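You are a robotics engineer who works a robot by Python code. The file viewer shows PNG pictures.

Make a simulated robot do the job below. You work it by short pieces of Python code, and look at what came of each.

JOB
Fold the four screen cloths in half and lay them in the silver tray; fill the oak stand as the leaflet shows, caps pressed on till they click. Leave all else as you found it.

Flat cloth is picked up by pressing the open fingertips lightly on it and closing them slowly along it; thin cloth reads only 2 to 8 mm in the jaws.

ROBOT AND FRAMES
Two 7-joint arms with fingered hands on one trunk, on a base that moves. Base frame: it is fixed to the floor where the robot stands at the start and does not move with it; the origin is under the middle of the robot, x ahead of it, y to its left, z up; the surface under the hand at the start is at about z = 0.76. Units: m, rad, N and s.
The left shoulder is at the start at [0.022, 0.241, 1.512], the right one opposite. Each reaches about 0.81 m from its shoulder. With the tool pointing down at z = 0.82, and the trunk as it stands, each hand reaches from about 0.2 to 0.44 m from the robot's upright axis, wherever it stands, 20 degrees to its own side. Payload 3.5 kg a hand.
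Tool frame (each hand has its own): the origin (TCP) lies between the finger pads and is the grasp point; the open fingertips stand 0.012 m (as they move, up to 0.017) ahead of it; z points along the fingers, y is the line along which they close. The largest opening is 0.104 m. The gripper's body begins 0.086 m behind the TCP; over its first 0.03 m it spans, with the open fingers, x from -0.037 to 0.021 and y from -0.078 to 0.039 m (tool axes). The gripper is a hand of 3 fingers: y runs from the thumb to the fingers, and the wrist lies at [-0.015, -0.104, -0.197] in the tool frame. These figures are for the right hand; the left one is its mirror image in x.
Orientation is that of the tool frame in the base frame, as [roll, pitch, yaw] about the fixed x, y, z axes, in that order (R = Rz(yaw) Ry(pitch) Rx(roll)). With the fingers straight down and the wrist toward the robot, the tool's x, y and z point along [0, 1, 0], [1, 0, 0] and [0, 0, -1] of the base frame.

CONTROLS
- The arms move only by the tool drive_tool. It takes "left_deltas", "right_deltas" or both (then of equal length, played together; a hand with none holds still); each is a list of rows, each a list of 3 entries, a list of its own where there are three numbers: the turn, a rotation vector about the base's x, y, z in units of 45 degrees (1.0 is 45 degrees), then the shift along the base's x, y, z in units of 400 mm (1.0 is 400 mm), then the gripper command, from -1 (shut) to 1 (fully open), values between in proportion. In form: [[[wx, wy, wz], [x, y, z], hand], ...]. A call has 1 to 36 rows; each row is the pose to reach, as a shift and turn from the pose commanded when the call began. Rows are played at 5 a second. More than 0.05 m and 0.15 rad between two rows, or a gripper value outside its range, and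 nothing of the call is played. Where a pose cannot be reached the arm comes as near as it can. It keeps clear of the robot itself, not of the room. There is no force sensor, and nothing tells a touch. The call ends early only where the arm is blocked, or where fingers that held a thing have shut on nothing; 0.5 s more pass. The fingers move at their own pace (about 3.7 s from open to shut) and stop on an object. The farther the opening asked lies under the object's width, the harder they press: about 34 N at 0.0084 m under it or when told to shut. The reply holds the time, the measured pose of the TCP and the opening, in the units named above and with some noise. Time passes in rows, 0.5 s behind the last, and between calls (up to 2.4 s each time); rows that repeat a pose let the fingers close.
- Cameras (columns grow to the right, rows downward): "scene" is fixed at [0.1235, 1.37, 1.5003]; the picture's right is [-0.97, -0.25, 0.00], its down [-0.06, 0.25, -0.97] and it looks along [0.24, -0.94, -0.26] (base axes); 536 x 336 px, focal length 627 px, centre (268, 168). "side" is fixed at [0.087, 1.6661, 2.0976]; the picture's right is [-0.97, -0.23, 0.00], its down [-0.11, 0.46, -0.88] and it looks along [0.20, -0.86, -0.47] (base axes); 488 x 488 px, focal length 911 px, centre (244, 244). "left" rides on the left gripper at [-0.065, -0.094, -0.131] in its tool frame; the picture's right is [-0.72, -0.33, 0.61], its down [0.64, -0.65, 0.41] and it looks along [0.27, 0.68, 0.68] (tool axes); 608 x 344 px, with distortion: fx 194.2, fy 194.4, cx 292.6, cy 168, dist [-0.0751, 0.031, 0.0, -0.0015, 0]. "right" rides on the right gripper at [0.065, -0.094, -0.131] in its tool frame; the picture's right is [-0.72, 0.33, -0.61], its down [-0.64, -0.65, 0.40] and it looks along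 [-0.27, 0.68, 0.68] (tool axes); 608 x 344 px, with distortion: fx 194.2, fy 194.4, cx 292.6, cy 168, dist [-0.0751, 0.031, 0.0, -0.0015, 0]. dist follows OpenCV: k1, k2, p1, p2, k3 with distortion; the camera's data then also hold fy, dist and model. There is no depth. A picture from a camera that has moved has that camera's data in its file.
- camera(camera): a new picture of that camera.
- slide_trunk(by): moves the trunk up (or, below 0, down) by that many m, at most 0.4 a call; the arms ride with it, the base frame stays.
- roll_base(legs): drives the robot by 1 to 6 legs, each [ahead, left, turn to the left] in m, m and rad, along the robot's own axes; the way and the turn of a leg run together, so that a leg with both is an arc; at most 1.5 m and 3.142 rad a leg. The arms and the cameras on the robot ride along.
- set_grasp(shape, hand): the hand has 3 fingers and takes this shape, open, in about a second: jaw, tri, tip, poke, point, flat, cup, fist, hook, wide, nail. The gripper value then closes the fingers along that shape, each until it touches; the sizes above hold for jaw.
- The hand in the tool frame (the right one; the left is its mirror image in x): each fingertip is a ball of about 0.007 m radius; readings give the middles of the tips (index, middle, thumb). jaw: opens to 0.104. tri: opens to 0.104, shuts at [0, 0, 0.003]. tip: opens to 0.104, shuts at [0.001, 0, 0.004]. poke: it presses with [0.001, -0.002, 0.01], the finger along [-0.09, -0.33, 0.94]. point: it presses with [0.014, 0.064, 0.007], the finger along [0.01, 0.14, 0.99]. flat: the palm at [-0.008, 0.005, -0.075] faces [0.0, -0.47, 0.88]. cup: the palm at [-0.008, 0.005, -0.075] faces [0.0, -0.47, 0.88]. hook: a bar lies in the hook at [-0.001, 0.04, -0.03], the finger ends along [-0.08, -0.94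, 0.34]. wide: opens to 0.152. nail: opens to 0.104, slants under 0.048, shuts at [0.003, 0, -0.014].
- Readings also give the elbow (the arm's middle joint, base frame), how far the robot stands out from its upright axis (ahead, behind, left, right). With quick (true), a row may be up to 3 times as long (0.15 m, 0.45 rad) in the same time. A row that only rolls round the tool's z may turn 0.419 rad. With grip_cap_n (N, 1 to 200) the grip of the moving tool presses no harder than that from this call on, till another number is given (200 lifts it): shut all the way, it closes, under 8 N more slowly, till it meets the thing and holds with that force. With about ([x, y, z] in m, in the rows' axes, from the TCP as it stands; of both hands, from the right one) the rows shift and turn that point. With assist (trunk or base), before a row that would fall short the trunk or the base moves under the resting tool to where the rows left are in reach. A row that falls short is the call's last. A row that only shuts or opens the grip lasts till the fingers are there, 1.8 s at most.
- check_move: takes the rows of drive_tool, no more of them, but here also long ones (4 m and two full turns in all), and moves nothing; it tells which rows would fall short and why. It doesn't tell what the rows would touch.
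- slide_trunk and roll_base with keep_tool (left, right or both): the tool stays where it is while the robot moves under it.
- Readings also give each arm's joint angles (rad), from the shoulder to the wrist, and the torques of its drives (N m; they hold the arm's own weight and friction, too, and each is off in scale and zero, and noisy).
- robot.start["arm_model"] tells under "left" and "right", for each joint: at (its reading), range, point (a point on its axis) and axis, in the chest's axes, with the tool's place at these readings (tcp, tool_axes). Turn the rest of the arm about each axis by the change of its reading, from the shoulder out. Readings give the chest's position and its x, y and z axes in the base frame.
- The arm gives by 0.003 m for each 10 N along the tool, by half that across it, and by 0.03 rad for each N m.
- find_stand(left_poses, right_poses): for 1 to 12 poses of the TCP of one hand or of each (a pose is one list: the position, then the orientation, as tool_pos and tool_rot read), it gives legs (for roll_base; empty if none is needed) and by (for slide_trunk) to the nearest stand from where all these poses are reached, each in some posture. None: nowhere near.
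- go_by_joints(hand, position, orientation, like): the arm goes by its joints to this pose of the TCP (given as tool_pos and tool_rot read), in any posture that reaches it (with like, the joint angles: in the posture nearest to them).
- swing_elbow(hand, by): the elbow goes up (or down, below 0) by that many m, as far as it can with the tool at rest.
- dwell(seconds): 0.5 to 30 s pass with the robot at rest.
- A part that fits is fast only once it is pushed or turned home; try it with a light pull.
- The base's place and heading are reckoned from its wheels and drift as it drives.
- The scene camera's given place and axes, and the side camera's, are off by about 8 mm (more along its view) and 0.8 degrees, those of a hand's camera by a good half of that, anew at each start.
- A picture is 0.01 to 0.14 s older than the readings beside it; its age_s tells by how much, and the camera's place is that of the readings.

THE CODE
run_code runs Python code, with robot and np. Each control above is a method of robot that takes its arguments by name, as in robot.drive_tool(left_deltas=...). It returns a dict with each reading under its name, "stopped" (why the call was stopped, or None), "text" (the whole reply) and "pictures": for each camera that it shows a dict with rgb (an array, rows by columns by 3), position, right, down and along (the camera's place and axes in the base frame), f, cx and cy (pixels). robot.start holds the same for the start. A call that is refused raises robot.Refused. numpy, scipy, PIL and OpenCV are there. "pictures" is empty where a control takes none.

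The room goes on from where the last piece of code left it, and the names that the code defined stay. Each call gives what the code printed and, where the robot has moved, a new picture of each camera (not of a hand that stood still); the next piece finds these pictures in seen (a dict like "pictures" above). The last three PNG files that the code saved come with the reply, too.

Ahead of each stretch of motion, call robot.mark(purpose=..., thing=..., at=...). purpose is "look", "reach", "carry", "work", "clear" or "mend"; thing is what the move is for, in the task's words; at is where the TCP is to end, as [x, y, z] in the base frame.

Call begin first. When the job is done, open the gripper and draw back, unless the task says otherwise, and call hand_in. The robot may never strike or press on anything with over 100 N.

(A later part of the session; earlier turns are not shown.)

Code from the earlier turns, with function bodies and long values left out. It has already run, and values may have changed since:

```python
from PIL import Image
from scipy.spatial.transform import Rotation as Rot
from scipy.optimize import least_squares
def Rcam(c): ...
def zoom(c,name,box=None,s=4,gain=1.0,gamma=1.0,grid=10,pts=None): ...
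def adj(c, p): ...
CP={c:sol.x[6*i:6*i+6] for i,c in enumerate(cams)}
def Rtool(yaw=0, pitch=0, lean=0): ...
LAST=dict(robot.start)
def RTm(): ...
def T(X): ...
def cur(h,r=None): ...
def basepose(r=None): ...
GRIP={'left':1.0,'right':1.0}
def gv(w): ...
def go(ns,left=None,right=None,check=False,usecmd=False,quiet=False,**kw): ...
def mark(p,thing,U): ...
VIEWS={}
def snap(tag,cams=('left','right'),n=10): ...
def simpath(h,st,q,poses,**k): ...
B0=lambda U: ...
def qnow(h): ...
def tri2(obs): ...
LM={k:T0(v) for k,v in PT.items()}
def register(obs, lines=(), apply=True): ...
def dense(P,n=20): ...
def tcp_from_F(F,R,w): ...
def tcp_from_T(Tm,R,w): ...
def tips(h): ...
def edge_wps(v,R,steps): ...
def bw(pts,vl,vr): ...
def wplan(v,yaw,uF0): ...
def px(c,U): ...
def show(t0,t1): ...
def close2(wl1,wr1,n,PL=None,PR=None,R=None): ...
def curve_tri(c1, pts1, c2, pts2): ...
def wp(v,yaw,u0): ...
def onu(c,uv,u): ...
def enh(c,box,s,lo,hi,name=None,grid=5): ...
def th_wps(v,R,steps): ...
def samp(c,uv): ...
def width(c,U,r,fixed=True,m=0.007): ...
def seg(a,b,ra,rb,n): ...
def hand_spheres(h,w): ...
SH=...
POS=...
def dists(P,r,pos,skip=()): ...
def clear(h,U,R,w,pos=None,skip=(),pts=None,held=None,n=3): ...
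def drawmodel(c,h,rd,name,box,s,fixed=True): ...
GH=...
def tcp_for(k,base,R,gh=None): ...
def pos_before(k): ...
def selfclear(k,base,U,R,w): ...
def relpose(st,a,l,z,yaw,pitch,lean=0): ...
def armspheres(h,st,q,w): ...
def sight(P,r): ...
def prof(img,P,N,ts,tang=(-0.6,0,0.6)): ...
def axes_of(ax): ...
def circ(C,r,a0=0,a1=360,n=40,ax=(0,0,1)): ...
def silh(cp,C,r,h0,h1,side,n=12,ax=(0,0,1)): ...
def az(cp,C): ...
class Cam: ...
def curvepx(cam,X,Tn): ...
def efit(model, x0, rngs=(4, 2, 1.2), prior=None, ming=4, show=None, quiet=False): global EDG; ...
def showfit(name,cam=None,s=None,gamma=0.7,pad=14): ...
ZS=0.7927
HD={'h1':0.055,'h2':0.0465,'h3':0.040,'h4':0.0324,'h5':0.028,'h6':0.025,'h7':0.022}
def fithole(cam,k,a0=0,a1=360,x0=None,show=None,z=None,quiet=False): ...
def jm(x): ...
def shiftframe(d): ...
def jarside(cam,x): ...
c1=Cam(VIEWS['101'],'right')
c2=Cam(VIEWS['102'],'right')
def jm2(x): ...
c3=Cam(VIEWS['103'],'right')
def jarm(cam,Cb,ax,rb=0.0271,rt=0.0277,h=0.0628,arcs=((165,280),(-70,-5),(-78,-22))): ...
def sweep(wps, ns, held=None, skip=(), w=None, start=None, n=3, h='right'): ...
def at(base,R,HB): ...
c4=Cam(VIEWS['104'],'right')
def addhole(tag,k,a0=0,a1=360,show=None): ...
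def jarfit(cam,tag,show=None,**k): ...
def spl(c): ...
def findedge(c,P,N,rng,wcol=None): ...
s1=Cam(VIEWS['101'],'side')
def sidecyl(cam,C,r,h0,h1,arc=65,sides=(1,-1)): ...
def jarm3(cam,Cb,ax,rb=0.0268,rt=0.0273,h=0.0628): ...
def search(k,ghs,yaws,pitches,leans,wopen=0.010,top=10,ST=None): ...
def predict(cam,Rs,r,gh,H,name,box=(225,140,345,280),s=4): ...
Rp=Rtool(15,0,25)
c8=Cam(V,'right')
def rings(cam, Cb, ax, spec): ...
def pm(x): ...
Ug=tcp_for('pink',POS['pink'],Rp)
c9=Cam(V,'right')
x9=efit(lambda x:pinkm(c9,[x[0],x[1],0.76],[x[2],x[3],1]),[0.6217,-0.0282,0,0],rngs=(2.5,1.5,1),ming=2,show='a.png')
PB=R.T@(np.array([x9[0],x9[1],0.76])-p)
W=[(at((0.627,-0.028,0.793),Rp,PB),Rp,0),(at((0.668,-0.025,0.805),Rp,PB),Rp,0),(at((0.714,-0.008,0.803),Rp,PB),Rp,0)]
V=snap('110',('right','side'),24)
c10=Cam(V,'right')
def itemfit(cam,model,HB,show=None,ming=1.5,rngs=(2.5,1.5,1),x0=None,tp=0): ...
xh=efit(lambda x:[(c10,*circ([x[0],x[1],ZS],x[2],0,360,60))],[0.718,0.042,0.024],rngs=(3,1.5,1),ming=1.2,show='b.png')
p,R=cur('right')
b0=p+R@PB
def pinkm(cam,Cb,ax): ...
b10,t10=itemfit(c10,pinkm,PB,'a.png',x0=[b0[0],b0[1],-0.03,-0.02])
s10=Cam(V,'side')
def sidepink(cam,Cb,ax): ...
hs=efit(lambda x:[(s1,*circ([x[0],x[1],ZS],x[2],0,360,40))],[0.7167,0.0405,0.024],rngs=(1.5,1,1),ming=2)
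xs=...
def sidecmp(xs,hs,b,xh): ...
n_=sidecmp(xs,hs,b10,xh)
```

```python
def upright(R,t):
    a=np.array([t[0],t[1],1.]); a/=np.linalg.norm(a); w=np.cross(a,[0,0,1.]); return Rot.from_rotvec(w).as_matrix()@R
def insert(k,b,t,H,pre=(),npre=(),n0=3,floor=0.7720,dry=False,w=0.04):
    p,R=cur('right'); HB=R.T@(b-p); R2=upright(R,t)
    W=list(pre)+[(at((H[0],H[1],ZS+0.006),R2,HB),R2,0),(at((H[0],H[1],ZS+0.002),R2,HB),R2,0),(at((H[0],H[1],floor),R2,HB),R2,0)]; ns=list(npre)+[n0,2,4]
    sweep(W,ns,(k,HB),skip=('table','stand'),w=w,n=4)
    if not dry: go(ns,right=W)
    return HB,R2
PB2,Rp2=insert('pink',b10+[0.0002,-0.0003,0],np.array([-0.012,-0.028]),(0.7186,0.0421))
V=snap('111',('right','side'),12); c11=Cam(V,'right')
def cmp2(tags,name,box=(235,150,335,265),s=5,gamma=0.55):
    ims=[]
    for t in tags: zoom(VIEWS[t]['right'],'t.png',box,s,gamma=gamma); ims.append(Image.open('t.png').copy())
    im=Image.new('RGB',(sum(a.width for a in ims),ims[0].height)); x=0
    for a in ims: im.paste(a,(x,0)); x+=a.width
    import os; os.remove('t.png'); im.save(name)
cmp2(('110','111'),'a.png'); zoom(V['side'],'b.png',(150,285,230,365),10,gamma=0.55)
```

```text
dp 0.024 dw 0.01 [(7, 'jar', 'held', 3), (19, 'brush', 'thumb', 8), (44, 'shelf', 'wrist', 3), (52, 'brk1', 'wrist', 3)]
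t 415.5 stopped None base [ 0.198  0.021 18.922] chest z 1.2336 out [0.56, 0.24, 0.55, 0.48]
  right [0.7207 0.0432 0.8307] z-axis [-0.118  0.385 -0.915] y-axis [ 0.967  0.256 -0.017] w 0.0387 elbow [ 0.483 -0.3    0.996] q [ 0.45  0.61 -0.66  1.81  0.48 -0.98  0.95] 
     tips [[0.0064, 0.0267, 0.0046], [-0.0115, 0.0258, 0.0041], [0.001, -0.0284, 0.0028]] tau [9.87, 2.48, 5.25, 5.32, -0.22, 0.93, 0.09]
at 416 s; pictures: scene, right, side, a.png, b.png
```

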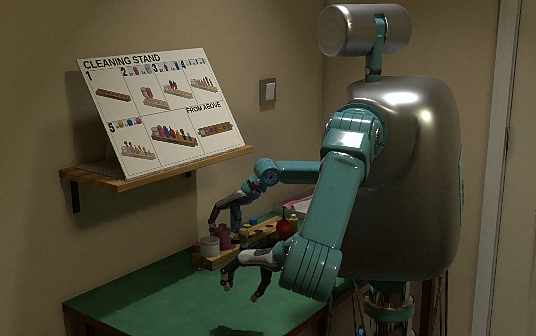

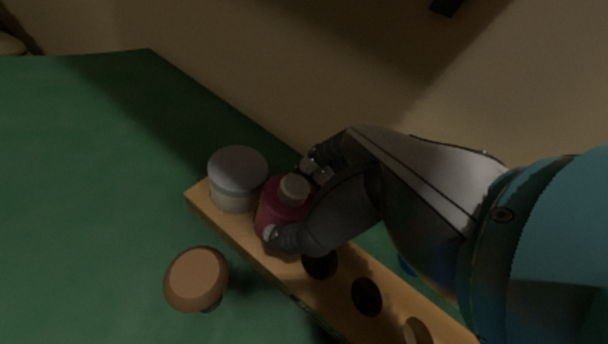

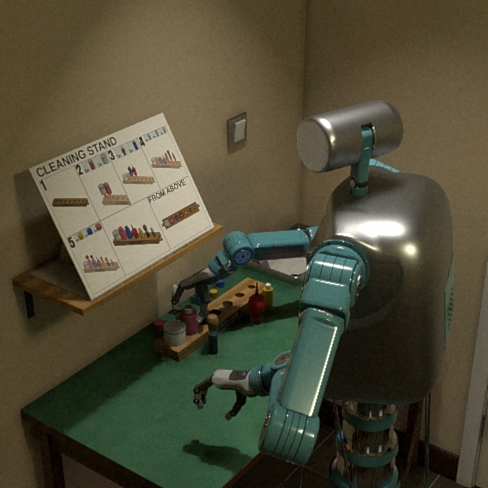

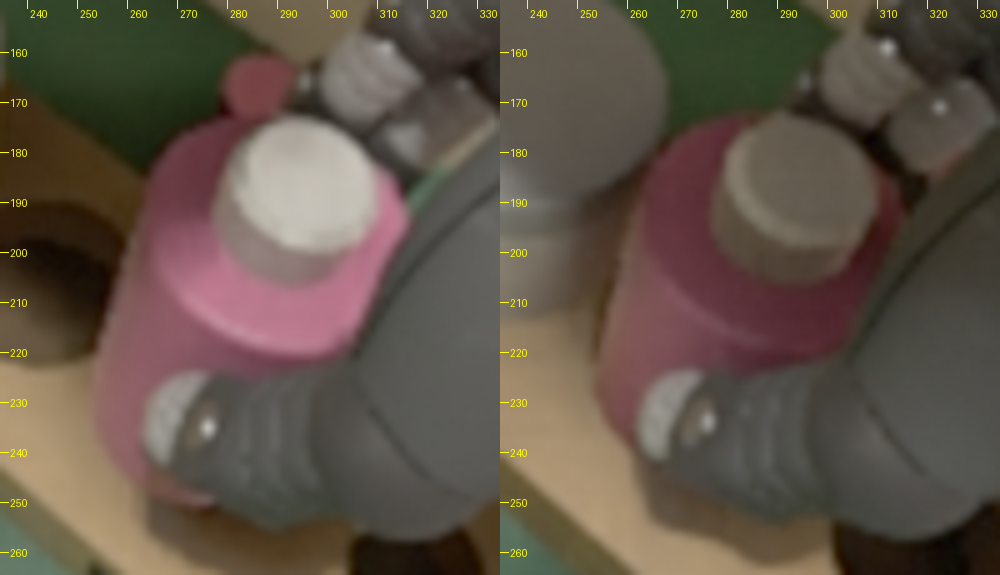

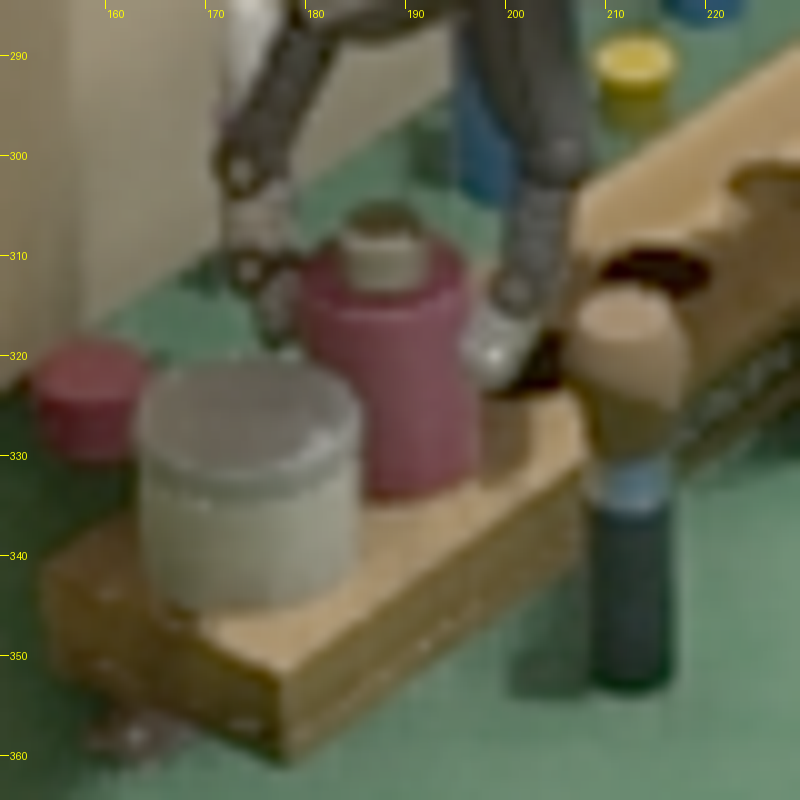

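```python
POS['pink']=np.array([0.7177,0.0423,0.7717])
def bottle(cams,x0,arcs=None):
    def m(x):
        u,v,r,hs,rn,hn,zb,rs=x; out=[]
        for c in cams: out+=rings(c,[u,v,0.76],(0,0,1),[('c',hn,rn,0,360),('c',hs,rs,-110,110),('s',r,0.008,hs-0.012,-1),('s',r,0.008,hs-0.012,1),('c',zb,r,-65,65)])
        return out
    return efit(m,x0,rngs=(3,1.5,1),ming=2)
xb=bottle((c1,c2,c4),[0.807,-0.125,0.0188,0.087,0.009,0.098,0.0015,0.0185]); showfit('a.png',c4); showfit('b.png',c2)
xy=bottle((c1,c2,c3),[0.6414,-0.2116,0.0138,0.067,0.007,0.078,0.0015,0.0135]); showfit('c.png',c2)
```

```text
fit [ 0.81   -0.1248  0.019   0.0825  0.0087  0.0957 -0.0011  0.0187] | n,mean,sd [(45, 0.15, 0.42), (27, -0.05, 0.49), (10, 0.47, 0.29), (10, 0.24, 0.12), (8, -0.22, 0.11), (40, -0.03, 0.22), (27, -0.07, 0.37), (10, 0.16, 0.34), (10, 0.11, 0.14), (10, 0.05, 0.8), (45, 0.05, 0.43), (27, 0.3, 0.41), (10, -0.25, 0.31), (10, 0.05, 0.36), (16, 0.16, 0.31)]
fit [ 0.6432 -0.2102  0.0142  0.0627  0.0068  0.0757 -0.0009  0.0137] | n,mean,sd [(45, -0.07, 0.15), (27, 0.01, 0.21), (10, 0.14, 0.07), (10, 0.09, 0.3), (16, -0.06, 0.15), (45, -0.03, 0.2), (27, 0.09, 0.11), (10, 0.07, 0.25), (9, 0.28, 0.22), (16, 0.14, 0.14), (45, 0.08, 0.31), (27, -0.17, 0.17), (10, -0.16, 0.07), (10, -0.01, 0.35), (16, -0.0, 0.2)]
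at 416 s; pictures: a.png, b.png, c.png
```

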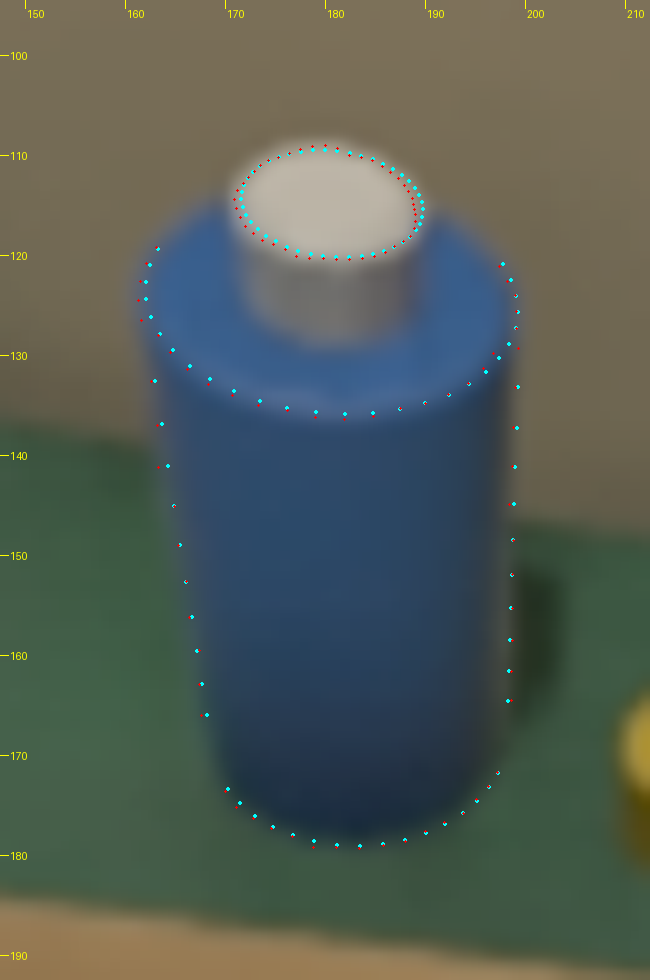

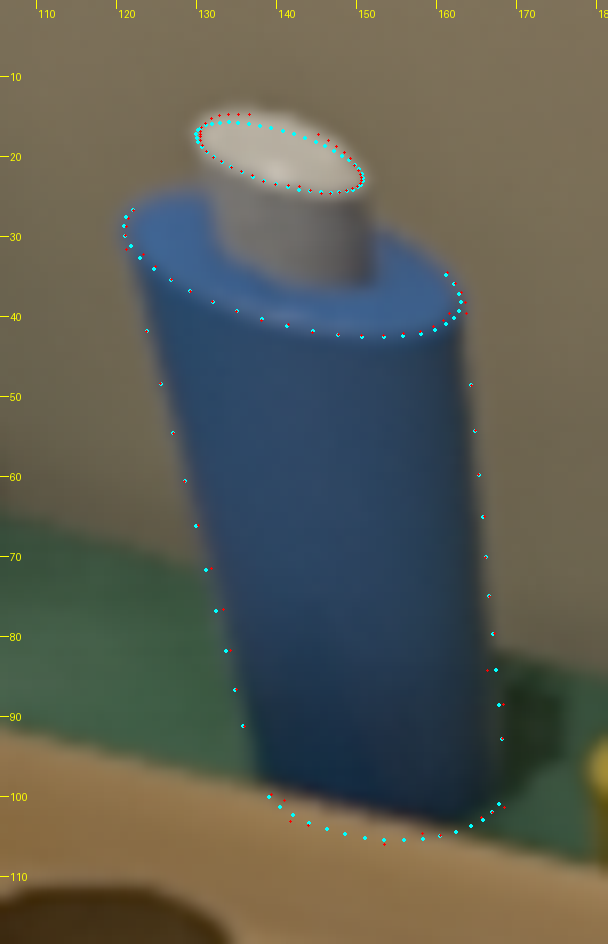

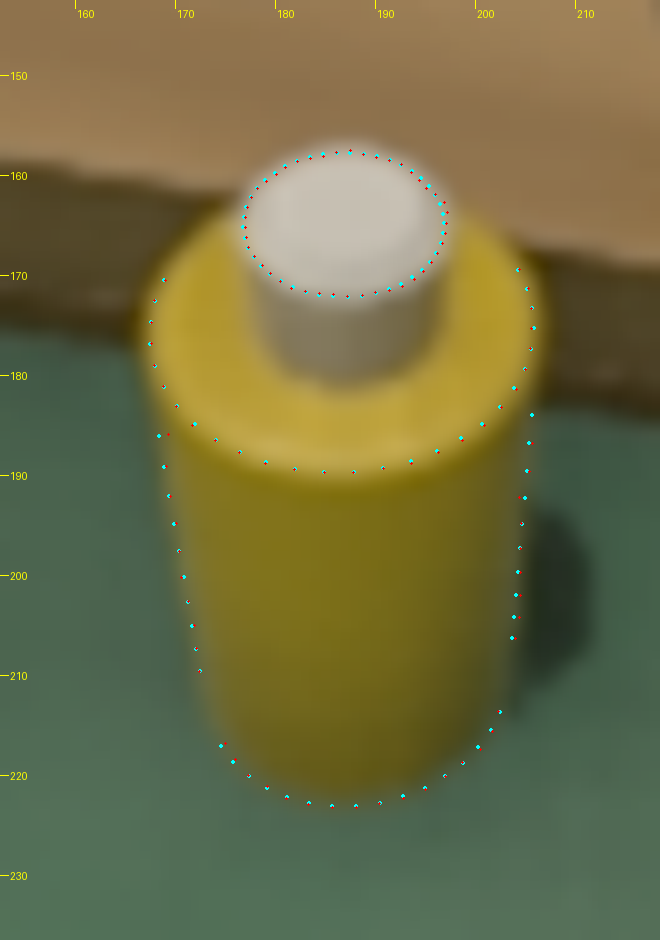

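```python
HD.update(h1=0.0562,h2=0.0482,h3=0.041,h4=0.034,h5=0.0305,h6=0.027,h7=0.023)
FE={k:np.array([*LM[k][:2],ZS,HD[k]/2]) for k in HD}
FE['bluN']=np.array([0.8085,-0.125,0.857,0.0087]); FE['yelN']=np.array([0.642,-0.211,0.837,0.0068]); FE['capY']=np.array([0.8016,-0.173,0.780,0.010]); FE['capB']=np.array([0.8206,-0.232,0.783,0.012]); FE['capP']=np.array([0.8194,0.041,0.780,0.015])
OBS=[]
def addobs(tag,k,a0=0,a1=360,rngs=(3,1.5,1),ming=1.5):
    cam=Cam(VIEWS[tag],'right'); f=FE[k]; a=az(cam.pos(),f)
    x=efit(lambda x:[(cam,*circ([x[0],x[1],f[2]],x[2],a+a0,a+a1,36))],[f[0],f[1],f[3]],rngs=rngs,ming=ming,quiet=True)
    e=EDG[0][1].copy(); X=np.array([cam.onz(uv,f[2]) for uv in e]); rr=np.hypot(*(X[:,:2]-x[:2]).T)-x[2]
    e=e[np.abs(rr)<0.0008]
    OBS[:]=[o for o in OBS if o[:2]!=(tag,k)]+[(tag,k,e)]; print(tag,k,((x[:2]-f[:2])*1000).round(1),'D %.1f'%(x[2]*2000),len(e),end=' | ')
for tag,ks in (('101','h5 h6 h7 bluN yelN capY capB'),('102','h5 h6 h7 bluN yelN capY capB'),('103','h5 h6 h7 bluN yelN capY capB'),('104','h4 h5 h6 bluN yelN capY capB'),('105','h1 capP'),('108','h2 capP'),('109','h2 capP'),('110','h2 h4 h5'),('111','h4')):
    for k in ks.split(): addobs(tag,k)
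    print()
```

```text
101 h5 [ 0.2 -0.2] D 30.4 36 | 101 h6 [0.3 0.1] D 27.2 36 | 101 h7 [-0.3  0.5] D 23.2 36 | 101 bluN [-0.6 -1.4] D 17.3 28 | 101 yelN [0.2 0.1] D 13.3 36 | 101 capY [ 0.2 -0.3] D 19.7 36 | 101 capB [-0. -3.] D 23.2 31 | 
102 h5 [-0.3  0.3] D 30.4 36 | 102 h6 [-0.3  0.6] D 26.9 36 | 102 h7 [-0.7  1. ] D 23.1 36 | 102 bluN [-0.8 -0.9] D 17.5 24 | 102 yelN [0.1 0.4] D 13.4 36 | 102 capY [-0.2  0.3] D 19.6 36 | 102 capB [-1.4 -1.7] D 23.6 33 | 
103 h5 [-0.3  0.4] D 30.3 36 | 103 h6 [-0.2  0.9] D 27.1 36 | 103 h7 [-0.7  1.2] D 23.1 36 | 103 bluN [-1.5 -1. ] D 17.1 22 | 103 yelN [0.3 0.7] D 13.4 36 | 103 capY [-0.2  0.2] D 19.9 35 | 103 capB [-1.4 -1.3] D 23.4 32 | 
104 h4 [-0.  -0.2] D 34.0 36 | 104 h5 [0.3 1.5] D 30.6 36 | 104 h6 [0.3 1.6] D 27.3 36 | 104 bluN [-0.5  0.1] D 17.3 34 | 104 yelN [-0.7  0.9] D 12.3 30 | 104 capY [0.5 1.3] D 20.1 36 | 104 capB [1.1 0.2] D 23.2 35 | 
105 h1 [-0. -0.] D 56.2 35 | 105 capP [1.3 0.7] D 30.6 33 | 
108 h2 [ 1.4 -0.9] D 48.3 35 | 108 capP [ 3.6 -0.3] D 30.0 24 | 
109 h2 [ 1.5 -0.7] D 48.5 32 | 109 capP [ 2.5 -0.6] D 31.3 24 | 
110 h2 [ 1.8 -0.7] D 48.3 28 | 110 h4 [1.9 0.2] D 34.5 27 | 110 h5 [2.2 1.6] D 30.9 36 | 
111 h4 [1.9 0.3] D 34.3 36 |
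at 416 s; pictures: none, as the robot has not moved
```

```python
def rays(c,E):
    xd=(E[:,0]-c['cx'])/c['f']; yd=(E[:,1]-c['cy'])/c.get('fy',c['f']); x,y=xd.copy(),yd.copy(); k1,k2,p1,p2,k3=c['dist']
    for i in range(60):
        r2=x*x+y*y; g=1+k1*r2+k2*r2**2+k3*r2**3; x,y=(xd-(2*p1*x*y+p2*(r2+2*x*x)))/g,(yd-(p1*(r2+2*y*y)+2*p2*x*y))/g
    D=np.stack([x,y,np.ones_like(x)],1); return D/np.linalg.norm(D,axis=1)[:,None]
CP0=CP['right'].copy()
def bundle(apply=False,sp=0.0004,sr=0.001,scp=(0.004,0.002),fixz=None):
    tags=sorted({o[0] for o in OBS}); keys=sorted({o[1] for o in OBS}); D=[rays(VIEWS[t]['right'],e) for t,k,e in OBS]
    def unpack(x):
        cp=x[:6]; zs=x[6]; F=x[7:7+4*len(keys)].reshape(-1,4).copy(); Vp=x[7+4*len(keys):].reshape(-1,6)
        for i,k in enumerate(keys):
            if k[0]=='h': F[i,2]=zs
        return cp,zs,F,Vp
    def f(x,rep=False):
        cp,zs,F,Vp=unpack(x); C={}
        for i,t in enumerate(tags):
            c=adj(VIEWS[t]['right'],cp); p=T(c['position']); Rm=RTm().T@Rcam(c).T; tcp=cur('right',VIEWS[t]['right']['read'])[0]; dR=Rot.from_rotvec(Vp[i,3:]).as_matrix()
            C[t]=(tcp+dR@(p-tcp)+Vp[i,:3],dR@Rm)
        res=[]
        for (t,k,e),d in zip(OBS,D):
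            p,Rm=C[t]; ft=F[keys.index(k)]; dd=d@Rm.T; s=(ft[2]-p[2])/dd[:,2]; X=p+dd*s[:,None]; v=X[:,:2]-ft[:2]; n=np.linalg.norm(v,axis=1); nn=v/n[:,None]
            k_=np.sqrt(1+((dd[:,:2]*nn).sum(1)/dd[:,2])**2); r=(n-ft[3])/k_/s*194
            res.append(r/0.25*np.sqrt(6/len(r)))
        if rep: return res
        xF=x[7:7+4*len(keys)].reshape(-1,4)
        pri=[(cp[:3]-CP0[:3])/scp[0],(cp[3:]-CP0[3:])/scp[1],Vp[:,:3].ravel()/sp,Vp[:,3:].ravel()/sr,[(xF[i,2]-ZS)*100 for i,k in enumerate(keys) if k[0]=='h'],[(zs-ZS)/(fixz or 1)]]
        return np.concatenate(res+pri)
    x0=np.r_[CP['right'],ZS,np.concatenate([FE[k] for k in keys]),np.zeros(6*len(tags))]
    s=least_squares(f,x0,x_scale=1e-3,loss='soft_l1',f_scale=1.5); cp,zs,F,Vp=unpack(s.x)
    cov=np.linalg.pinv(s.jac.T@s.jac); sd=np.sqrt(np.diag(cov))
    print('cost %.1f'%s.cost,'cp-CP0',((cp-CP0)*1000).round(1),'sd',(sd[:7]*1000).round(1),'zs %.4f'%zs)
    for k,ft in zip(keys,F): print(' ',k,ft.round(4),end=';')
    print(); print({t:(v[:3]*1000).round(1).tolist() for t,v in zip(tags,Vp)})
    if apply:
        CP['right']=cp.copy()
        for k,ft in zip(keys,F): FE[k]=ft
    return cp,zs,F
_=bundle(); _=bundle(fixz=0.0003)
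```

```text
cost 54.1 cp-CP0 [ 0.7  6.4 -0.5 -1.7 -1.2  0.2] sd [2.7 2.4 1.5 1.3 1.7 1.5 2.2] zs 0.7916
  bluN [ 0.8097 -0.122   0.8563  0.0086];  capB [ 0.8261 -0.2297  0.7785  0.0119];  capP [0.8232 0.0447 0.7778 0.0154];  capY [ 0.804  -0.1687  0.7785  0.01  ];  h1 [0.7182 0.1022 0.7916 0.0282];  h2 [0.7179 0.0456 0.7916 0.0243];  h4 [ 0.718  -0.0666  0.7916  0.0172];  h5 [ 0.7181 -0.1226  0.7916  0.0154];  h6 [ 0.7181 -0.1786  0.7916  0.0136];  h7 [ 0.7178 -0.2344  0.7916  0.0116];  yelN [ 0.6426 -0.2078  0.8375  0.0066];
{'101': [-0.1, 0.1, -0.0], '102': [0.0, 0.2, 0.0], '103': [-0.1, 0.0, -0.0], '104': [0.2, -0.5, 0.2], '105': [0.1, -0.0, 0.0], '108': [-0.0, 0.0, -0.1], '109': [-0.0, -0.1, 0.0], '110': [0.0, -0.0, -0.0], '111': [-0.1, 0.1, -0.1]}
cost 54.2 cp-CP0 [ 0.5  6.4 -0.5 -1.4 -1.8 -0.5] sd [2.6 2.4 1.5 1.1 1.1 0.5 0.3] zs 0.7927
  bluN [ 0.8097 -0.1219  0.8574  0.0086];  capB [ 0.8262 -0.2296  0.7796  0.0119];  capP [0.8234 0.0448 0.7788 0.0154];  capY [ 0.8041 -0.1686  0.7796  0.01  ];  h1 [0.7183 0.1023 0.7927 0.0282];  h2 [0.718  0.0456 0.7927 0.0243];  h4 [ 0.7181 -0.0665  0.7927  0.0172];  h5 [ 0.7181 -0.1225  0.7927  0.0154];  h6 [ 0.7182 -0.1785  0.7927  0.0136];  h7 [ 0.7179 -0.2343  0.7927  0.0116];  yelN [ 0.6427 -0.2077  0.8385  0.0066];
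{'101': [-0.1, 0.1, -0.0], '102': [0.1, 0.2, 0.0], '103': [-0.1, 0.0, -0.0], '104': [0.2, -0.5, 0.2], '105': [0.1, -0.0, 0.0], '108': [-0.0, 0.0, -0.1], '109': [0.0, -0.1, 0.0], '110': [-0.0, -0.0, -0.0], '111': [-0.1, 0.1, -0.1]}
at 416 s; pictures: none, as the robot has not moved
```

```python
_=bundle(True,fixz=0.0003)
d=np.array([-0.0014,-0.0045]); shiftframe(d)
for k in FE:
    if k!='h3': FE[k][:2]+=d
FE['h3']=np.array([0.7167,-0.015,ZS,0.0207])
for k in HD: LM[k]=FE[k][:3].copy(); HD[k]=2*FE[k][3]
POS['jar'][:2]=LM['h1'][:2]; POS['pink'][:2]=LM['h2'][:2]
for k,f in (('blue','bluN'),('yel','yelN'),('capY','capY'),('capB','capB'),('capP','capP')): POS[k][:2]=FE[f][:2]
POS['brush'][:2]=LM['brT'][:2]
xb=bottle((c1,c2,c4),[0.808,-0.126,0.0188,0.085,0.0087,0.098,0.0015,0.0185])
xy=bottle((c1,c2,c3),[0.6414,-0.2116,0.0138,0.065,0.007,0.078,0.0015,0.0135])
print(cur('right')[0])
Rb1=Rtool(-58,0,20); Rb2=Rtool(-10,0,20); GH['blue']=0.062
Ug=tcp_for('blue',POS['blue'],Rb1); print(Ug,clear('right',Ug,Rb1,0.056,skip=('blue',),n=4))
GRIP['right']=gv(0.06)
Wp=[((0.7235,0.012,0.858),Rtool(10,0,24),0.060),((0.738,-0.065,0.886),Rtool(-12,0,22),0.058),((0.780,-0.130,0.886),Rtool(-48,0,20),0.056),(Ug+[-0.004,-0.003,0.04],Rb1,0.056),(Ug+[0,0,0.012],Rb1,0.056)]
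sweep(Wp,[2,4,5,2,2],n=8)
q=simpath('right',basepose(),qnow('right'),[(w[0],w[1]) for w in Wp])
go([2,4,5,2,2],right=Wp,check=True)
GRIP['right']=-1.0
```

```text
cost 54.2 cp-CP0 [ 0.5  6.4 -0.5 -1.4 -1.8 -0.5] sd [2.6 2.4 1.5 1.1 1.1 0.5 0.3] zs 0.7927
  bluN [ 0.8097 -0.1219  0.8574  0.0086];  capB [ 0.8262 -0.2296  0.7796  0.0119];  capP [0.8234 0.0448 0.7788 0.0154];  capY [ 0.8041 -0.1686  0.7796  0.01  ];  h1 [0.7183 0.1023 0.7927 0.0282];  h2 [0.718  0.0456 0.7927 0.0243];  h4 [ 0.7181 -0.0665  0.7927  0.0172];  h5 [ 0.7181 -0.1225  0.7927  0.0154];  h6 [ 0.7182 -0.1785  0.7927  0.0136];  h7 [ 0.7179 -0.2343  0.7927  0.0116];  yelN [ 0.6427 -0.2077  0.8385  0.0066];
{'101': [-0.1, 0.1, -0.0], '102': [0.1, 0.2, 0.0], '103': [-0.1, 0.0, -0.0], '104': [0.2, -0.5, 0.2], '105': [0.1, -0.0, 0.0], '108': [-0.0, 0.0, -0.1], '109': [0.0, -0.1, 0.0], '110': [-0.0, -0.0, -0.0], '111': [-0.1, 0.1, -0.1]}
fit [ 0.8085 -0.1262  0.0189  0.0841  0.0087  0.0973  0.0012  0.0185] | n,mean,sd [(43, 0.0, 0.35), (27, -0.09, 0.27), (10, 0.06, 0.17), (10, -0.01, 0.18), (7, -0.29, 0.11), (44, 0.16, 0.37), (27, -0.01, 0.5), (10, 0.15, 0.26), (10, 0.15, 0.17), (8, 0.12, 0.46), (45, 0.04, 0.32), (27, 0.17, 0.27), (10, -0.19, 0.22), (10, -0.02, 0.18), (16, 0.18, 0.5)]
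fit [ 0.6415 -0.2122  0.014   0.0654  0.0067  0.0782  0.0027  0.0136] | n,mean,sd [(45, -0.02, 0.21), (27, -0.04, 0.09), (10, -0.0, 0.12), (10, -0.08, 0.27), (16, -0.08, 0.12), (45, -0.07, 0.21), (27, 0.07, 0.16), (10, -0.07, 0.32), (9, -0.01, 0.28), (16, 0.1, 0.16), (45, 0.06, 0.19), (27, -0.14, 0.24), (10, -0.29, 0.22), (10, -0.24, 0.39), (16, 0.04, 0.23)]
[0.71927779 0.03873907 0.8307    ]
[ 0.80890471 -0.12606538  0.82597296] [(21, 'wall', 'finger'), (33, 'capY', 'tip'), (39, 'stand', 'tip'), (49, 'pen', 'tip')]
dp 0.024 dw 0.14 [(9, 'blue', 'tip', 14), (9, 'pink', 'tip', 1), (21, 'wall', 'finger', 15), (23, 'brush', 'thumb', 1), (31, 'jar', 'tip', 1), (34, 'stand', 'tip', 1), (38, 'shelf', 'cam', 5), (45, 'capY', 'tip', 15)]
  right [0.724 0.012 0.858] q [ 0.42  0.66 -0.59  1.92  0.46 -1.05  1.03] elbow [ 0.475 -0.325  1.002] wrist [ 0.64 -0.1   1.03] sw 50
  right [ 0.738 -0.065  0.886] q [ 0.31  0.72 -0.44  2.09  0.27 -1.31  1.34] elbow [ 0.455 -0.349  1.005] wrist [ 0.62 -0.13  1.06] sw 49
  right [ 0.78  -0.13   0.886] q [ 0.39  0.56 -0.39  1.95 -0.03 -1.68  1.67] elbow [ 0.467 -0.303  0.986] wrist [ 0.65 -0.11  1.07] sw 39
  right [ 0.805 -0.129  0.866] q [ 0.47  0.46 -0.41  1.76 -0.13 -1.7   1.77] elbow [ 0.481 -0.27   0.982] wrist [ 0.68 -0.08  1.05] sw 35
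  right [ 0.809 -0.126  0.838] q [ 0.46  0.44 -0.43  1.67 -0.16 -1.61  1.81] elbow [ 0.477 -0.265  0.978] wrist [ 0.68 -0.08  1.02] sw 35
every row is in reach
right fingertips at the last pose, as now bent (base frame): [[0.723, -0.421, 0.836], [0.707, -0.424, 0.83], [0.706, -0.369, 0.835]]
at 416 s; pictures: scene, side
```

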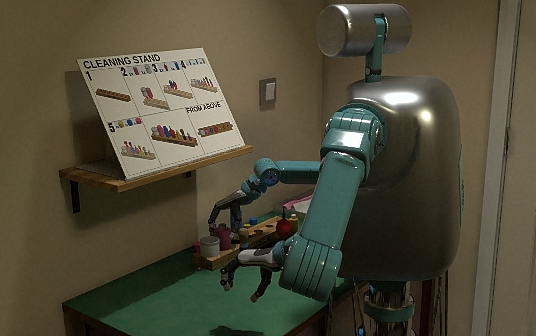

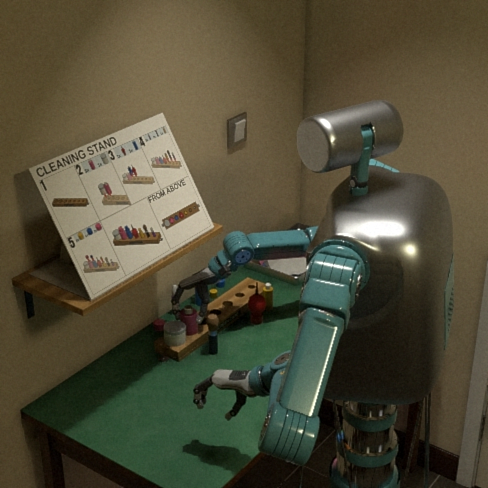

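```python
POS['blue'][:2]=(0.8085,-0.1262); SH['blue']=[(0,0.085,0.019),(0.085,0.098,0.009)]
p,R=cur('right')
mark('clear','pink bottle',Wp[0][0])
r=go([1],right=[(p,R,0.060)],quiet=True)
mark('reach','blue bottle',Ug)
r=go([2,4,5,2,2],right=Wp)
V=snap('112',('right','side'),12); c12=Cam(V,'right')
def bluem(cam,Cb,ax): return rings(cam,Cb,ax,[('c',0.0973,0.0087,0,360),('c',0.0841,0.0185,-140,25),('s',0.0189,0.006,0.066,-1),('c',0.0012,0.0189,-80,-40)])
x=efit(lambda x:bluem(c12,[x[0],x[1],0.76],[0,0,1]),POS['blue'][:2],rngs=(3,1.5,1),ming=2,show='a.png')
```

```text
t 420.3 stopped None base [1.9600e-01 1.7000e-02 1.8922e+01] chest z 1.2331 out [0.56, 0.24, 0.55, 0.43]
  right [ 0.8089 -0.1263  0.837 ] z-axis [ 0.285  0.184 -0.941] y-axis [ 0.536 -0.844 -0.003] w 0.0577 elbow [ 0.477 -0.267  0.978] q [ 0.44  0.45 -0.43  1.69 -0.15 -1.61  1.8 ] 
     tips [[0.0058, 0.0363, 0.0043], [-0.0113, 0.0358, 0.004], [-0.0007, -0.0373, 0.0033]] tau [10.51, 2.96, 3.67, 5.19, -0.6, 0.33, 0.06]
fit [ 0.8085 -0.1263] | n,mean,sd [(44, 0.1, 0.29), (19, -0.41, 0.25), (10, -0.29, 0.08), (6, 0.09, 0.23)]
at 420 s; pictures: scene, right, side, a.png
```

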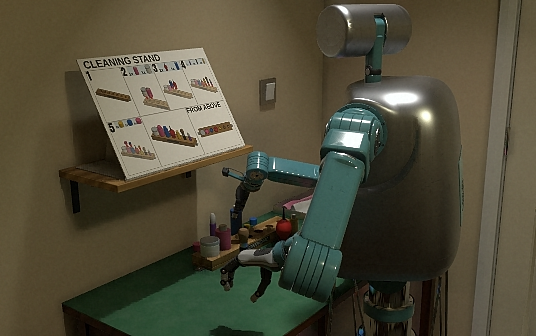

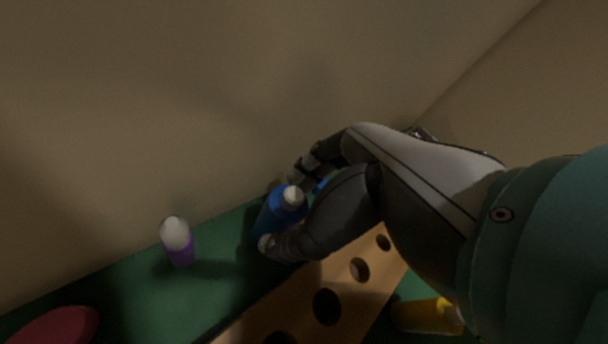

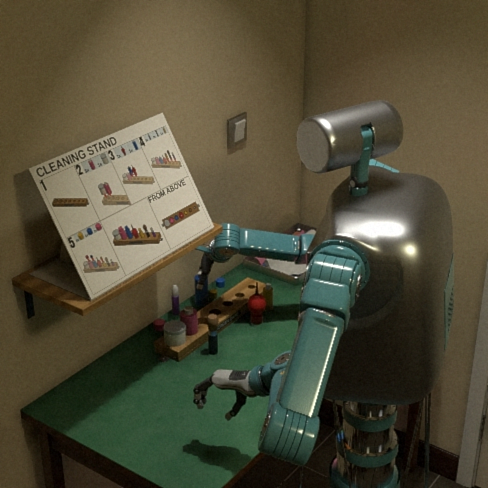

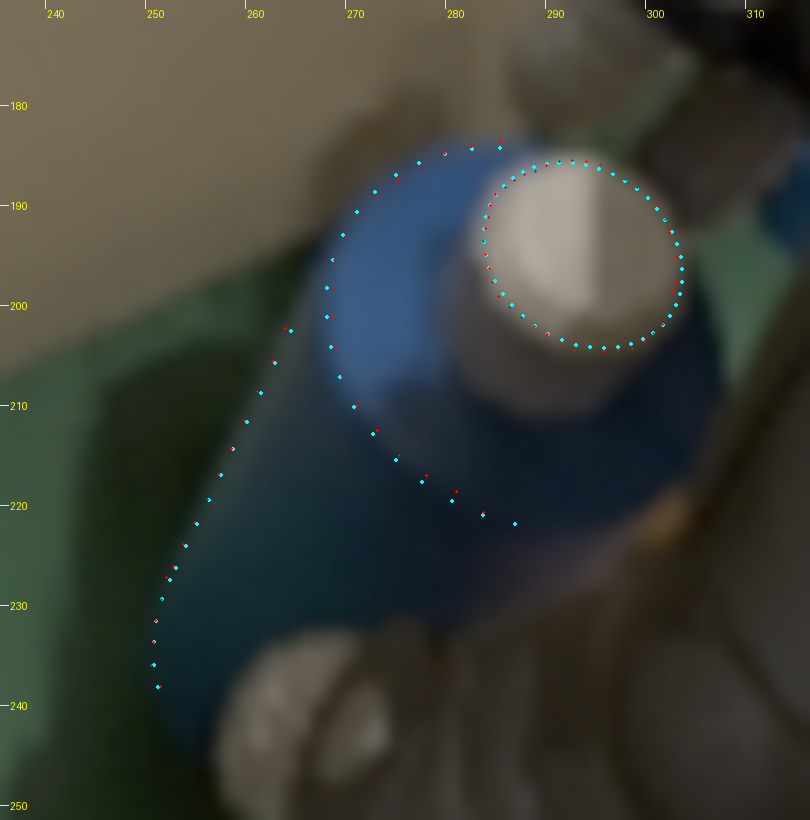

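```python
r=go([2,1],right=[(Ug,Rb1,0.050),(Ug,Rb1,0.0)],grip_cap_n=10)
V=snap('113',('right',),12); c13=Cam(V,'right')
x13=efit(lambda x:bluem(c13,[x[0],x[1],0.76],[x[2],x[3],1]),[*POS['blue'][:2],0,0],rngs=(3,1.5,1),ming=2)
p,R=cur('right'); BB=R.T@(np.array([x13[0],x13[1],0.76])-p)
Rm=Rtool(-38,0,20)
W=[(at((0.803,-0.125,0.793),Rtool(-56,0,20),BB),Rtool(-56,0,20),0),(at((0.760,-0.108,0.806),Rm,BB),Rm,0),(at((0.719,-0.066,0.803),Rb2,BB),Rb2,0)]
sweep(W,[3,3,5],('blue',BB),skip=('table',),w=0.034,n=6)
assert 0.028<LAST['right_gripper_width']<0.04 and np.hypot(*x13[2:])<0.06
mark('carry','blue bottle to hole 3 of the oak stand',at((0.717,-0.015,0.772),Rb2,BB))
r=go([3,3,5],right=W,usecmd=True)
V=snap('114',('right','side'),24); c14=Cam(V,'right')
def bluem2(cam,Cb,ax): return rings(cam,Cb,ax,[('c',0.0973,0.0087,0,360),('c',0.0841,0.0185,-140,15),('s',0.0189,0.006,0.066,-1),('c',0.0012,0.0189,-80,-5)])
p,R=cur('right'); b0=p+R@BB; t0=Rot.from_euler('z',48,degrees=True).apply([*x13[2:],0])[:2]
b14,t14=itemfit(c14,bluem2,BB,'a.png',x0=[b0[0],b0[1],*t0],rngs=(3,2,1))
xh=efit(lambda x:[(c14,*circ([x[0],x[1],ZS],x[2],0,360,60))],[*LM['h3'][:2],0.0207],rngs=(3,1.5,1),ming=1.2,show='b.png')
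```

```text
t 422.4 stopped None base [1.9600e-01 1.7000e-02 1.8922e+01] chest z 1.2331 out [0.56, 0.24, 0.55, 0.43]
  right [ 0.8085 -0.1259  0.8264] z-axis [ 0.294  0.182 -0.938] y-axis [ 0.526 -0.851 -0.   ] w 0.0316 elbow [ 0.474 -0.263  0.976] q [ 0.43  0.44 -0.44  1.66 -0.17 -1.58  1.83] 
     tips [[0.006, 0.023, 0.0042], [-0.0109, 0.0216, 0.0041], [0.0003, -0.0239, 0.0026]] tau [10.47, 2.72, 3.67, 5.16, -0.69, 0.25, 0.06]
fit [ 0.8105 -0.128  -0.0363  0.0237] | n,mean,sd [(42, -0.02, 0.19), (20, -0.35, 0.47), (10, -0.13, 0.23), (5, -0.05, 0.24)]
dp 0.019 dw 0.13 [(10, 'stand', 'held', 11), (17, 'capY', 'held', 1), (26, 'wall', 'finger', 1), (50, 'brk1', 'cam', 6), (50, 'shelf', 'wrist', 3), (53, 'pen', 'thumb', 1)]
t 425.0 stopped None base [1.9600e-01 1.7000e-02 1.8922e+01] chest z 1.2334 out [0.51, 0.24, 0.55, 0.52]
  right [ 0.7156 -0.0661  0.8698] z-axis [ 0.062  0.34  -0.938] y-axis [ 0.984 -0.179 -0.   ] w 0.031 elbow [ 0.445 -0.359  1.008] q [ 0.24  0.76 -0.47  2.13  0.23 -1.29  1.37] 
     tips [[0.0053, 0.0222, 0.0043], [-0.0109, 0.0216, 0.0041], [0.0003, -0.0239, 0.0026]] tau [7.19, 4.17, 5.18, 4.9, -0.54, 0.6, 0.15]
fit [ 0.715  -0.064  -0.0123 -0.0243] | n,mean,sd [(45, 0.02, 0.19), (19, -0.25, 0.16), (10, 0.02, 0.11), (8, 0.05, 0.19)]
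  bottom-expected mm [-3.57  2.  ] tilt deg [-0.7 -1.4] z 0.8034
fit [ 0.7165 -0.0145  0.0202] | n,mean,sd [(60, 0.02, 0.16)]
at 425 s; pictures: scene, right, side, a.png, b.png
```

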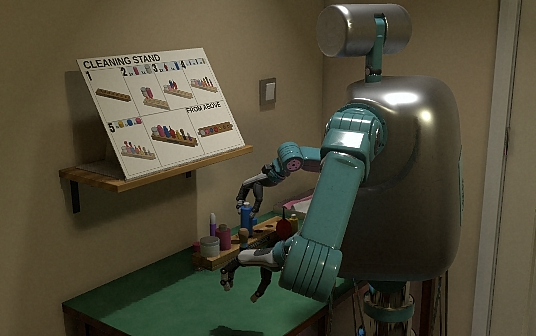

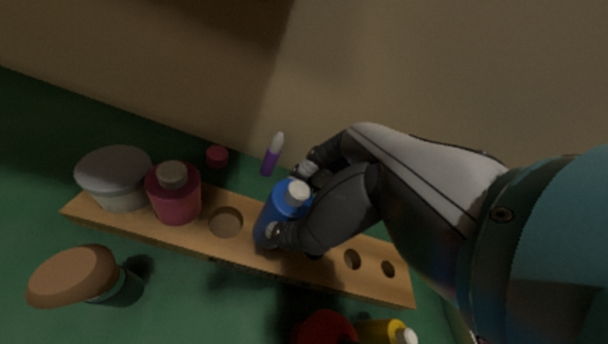

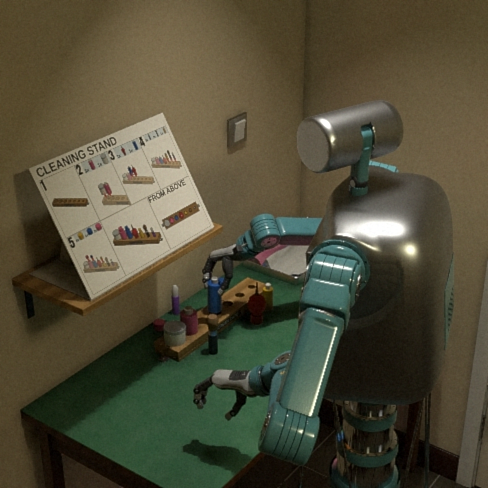

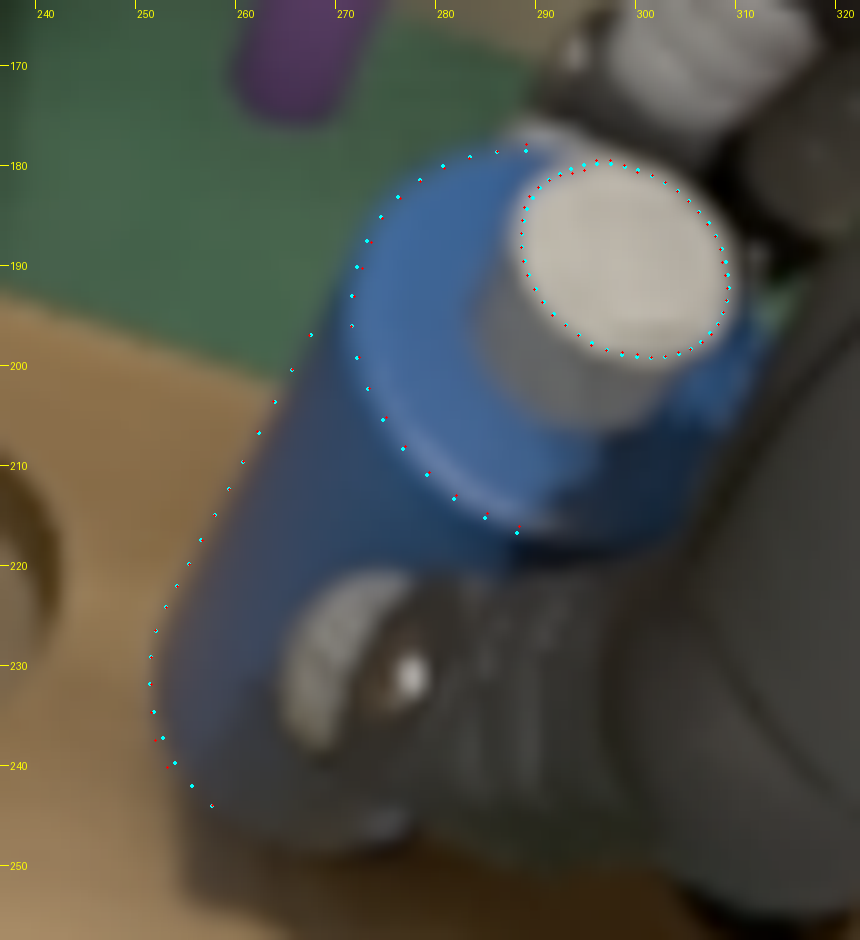

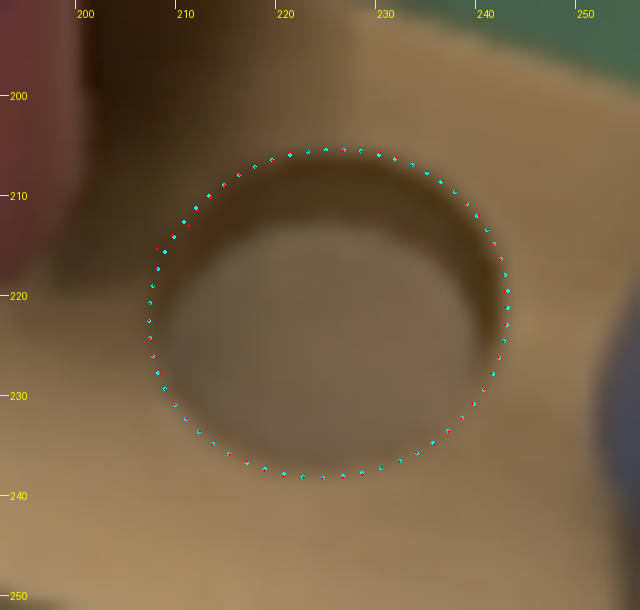

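```python
s14=Cam(V,'side')
def sideblue(cam,Cb,ax): return rings(cam,Cb,ax,[('c',0.0973,0.0087,100,260),('c',0.0012,0.0189,-65,65),('s',0.0189,0.006,0.05,-1),('s',0.0189,0.006,0.045,1)])
hs=efit(lambda x:[(s1,*circ([x[0],x[1],ZS],x[2],60,300,30))],[0.7162,-0.0145,0.02],rngs=(1.5,1,1),ming=2,show='c.png')
xs=efit(lambda x:sideblue(s14,[x[0],x[1],b14[2]],[x[2],x[3],1]),[b14[0],b14[1],*t14],rngs=(1.5,1,1),ming=2,show='b.png')
n_=sidecmp(xs,hs,b14,xh); print('tilt across: side %.1f hand %.1f'%(np.degrees(xs[2:]@n_),np.degrees(t14@n_)))
insert('blue',b14,t14,xh[:2],dry=True,w=0.034)
```

```text
fit [ 0.7194 -0.0153  0.0179] | n,mean,sd [(25, 0.02, 0.27)]
fit [ 0.7161 -0.0683 -0.0384  0.0192] | n,mean,sd [(15, -0.03, 0.2), (16, 0.01, 0.2), (9, -0.07, 0.07), (10, -0.06, 0.48)]
side minus hand cam: toward -1.6, across 3.5 mm (across = [-0.78 -0.63])
tilt across: side 1.0 hand 1.4
dp 0.025 dw 0.01 [(14, 'pink', 'held', 3), (37, 'brush', 'thumb', 9), (44, 'shelf', 'wrist', 3), (55, 'brk1', 'cam', 2)]
at 425 s; pictures: c.png, b.png
```

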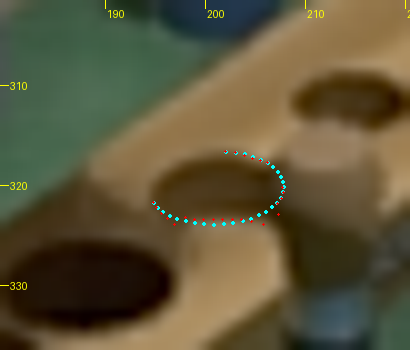

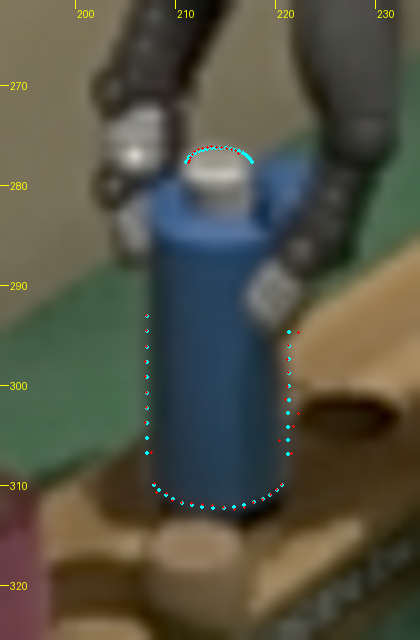

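```python
FE['h3']=np.array([0.7166,-0.0147,ZS,0.0203]); LM['h3']=FE['h3'][:3].copy(); HD['h3']=0.0406
for nm,ks in (('side',('h1','h2','h4','h5','h6','h7')),('scene',('h1','h2'))):
    cam=Cam(VIEWS['101'],nm); base=CP[nm].copy()
    def m(x):
        CP[nm]=base+np.r_[x[0],x[1],0,0,0,0]; return [(cam,*circ(LM[k],HD[k]/2+x[2],0,360,24)) for k in ks]
    x=efit(m,[0,0,0],rngs=(1.5,1,1),ming=2); m(x)
    for k in ks: y=efit(lambda y:[(cam,*circ([y[0],y[1],ZS],y[2],0,360,24))],[*LM[k][:2],HD[k]/2],rngs=(1,1),ming=2,quiet=True); print(k,((y[:2]-LM[k][:2])*1000).round(1),end=' ')
    print()
# the blue bottle on the table, seen by the fixed cameras
for nm in ('side','scene'):
    cam=Cam(VIEWS['101'],nm)
    efit(lambda x:rings(cam,[0.8085-0.78*x[0],-0.1262-0.63*x[0],0.76],(0,0,1),[('c',x[1],0.0087,100,260),('c',x[2],x[3],-65,65),('s',x[3],0.006,0.07,-1),('s',x[3],0.006,0.07,1)]),[0,0.0973,0.0012,0.0189],rngs=(1.5,1,1),ming=2)
sc14=Cam(snap('114s',('scene',),20),'scene')
def joint(x): 
    C=x[:3]; ax=[x[3],x[4],1]
    return bluem2(c14,C,ax)+sideblue(s14,C,ax)+sideblue(sc14,C,ax)
xj=efit(joint,[*b14,*t14],rngs=(1.5,1,1),ming=2); showfit('a.png',sc14); showfit('b.png',s14)
```

```text
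fit [-0.0002  0.0001 -0.0007] | n,mean,sd [(24, 0.01, 0.21), (24, 0.03, 0.15), (24, 0.01, 0.09), (24, -0.05, 0.11), (24, -0.02, 0.13), (24, -0.04, 0.22)]
h1 [-0.  -0.7] h2 [ 0.4 -0.1] h4 [ 0.1 -0.1] h5 [0.1 0.2] h6 [-0.2  0.4] h7 [-1.4  0. ] 
fit [-0.0002  0.0002 -0.0008] | n,mean,sd [(24, 0.03, 0.26), (24, 0.01, 0.18)]
h1 [ 0.2 -1.1] h2 [-0.1  0.7] 
fit [0.0005 0.0978 0.0013 0.0182] | n,mean,sd [(20, -0.07, 0.16), (14, -0.11, 0.15), (9, 0.0, 0.17), (9, -0.07, 0.12)]
fit [0.0002 0.0985 0.0061 0.0186] | n,mean,sd [(20, 0.02, 0.11), (15, 0.01, 0.22), (10, -0.11, 0.1), (9, -0.03, 0.14)]
fit [ 0.7139 -0.064   0.8044 -0.009  -0.0215] | n,mean,sd [(45, -0.06, 0.23), (19, -0.37, 0.29), (10, -0.08, 0.06), (8, 0.09, 0.35), (17, -0.05, 0.17), (16, -0.47, 0.21), (10, 0.17, 0.05), (10, 0.09, 0.69), (20, 0.1, 0.15), (16, 0.03, 0.63), (10, -0.09, 0.13), (10, -0.07, 0.16)]
at 425 s; pictures: a.png, b.png
```

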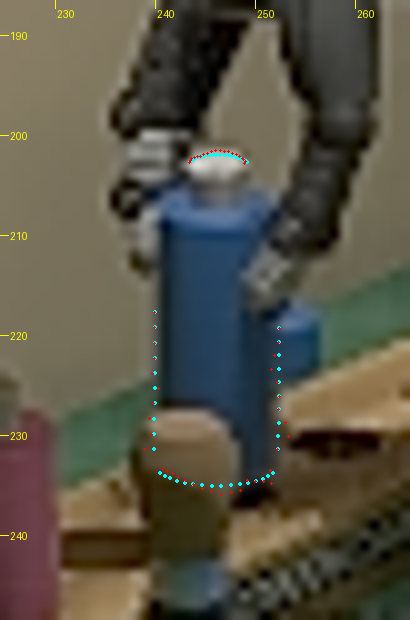

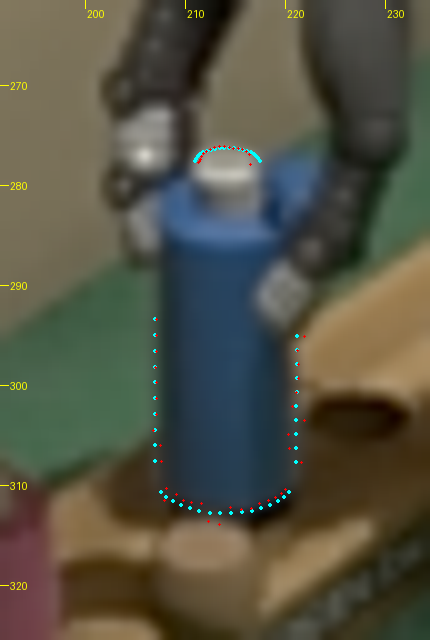

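```python
BB2,Rb3=insert('blue',np.array([0.7142,-0.064,0.8040]),np.array([-0.010,-0.022]),(0.7165,-0.0146),w=0.034)
V=snap('115',('right','side'),12); c15=Cam(V,'right')
cmp2(('114','115'),'a.png'); zoom(V['side'],'b.png',(160,275,240,355),10,gamma=0.55)
```

```text
dp 0.025 dw 0.01 [(14, 'pink', 'held', 3), (37, 'brush', 'thumb', 9), (45, 'shelf', 'wrist', 3), (56, 'brk1', 'cam', 2)]
t 427.1 stopped None base [1.9600e-01 1.7000e-02 1.8922e+01] chest z 1.233 out [0.53, 0.24, 0.55, 0.47]
  right [ 0.7193 -0.0154  0.8378] z-axis [ 0.06   0.321 -0.945] y-axis [ 0.983 -0.182  0.   ] w 0.031 elbow [ 0.455 -0.309  0.983] q [ 0.33  0.59 -0.61  1.99  0.09 -1.3   1.38] 
     tips [[0.0053, 0.0222, 0.0043], [-0.0109, 0.0216, 0.0041], [0.0003, -0.0239, 0.0026]] tau [8.44, 2.41, 4.45, 5.41, -0.56, 0.61, 0.14]
at 427 s; pictures: scene, right, side, a.png, b.png
```

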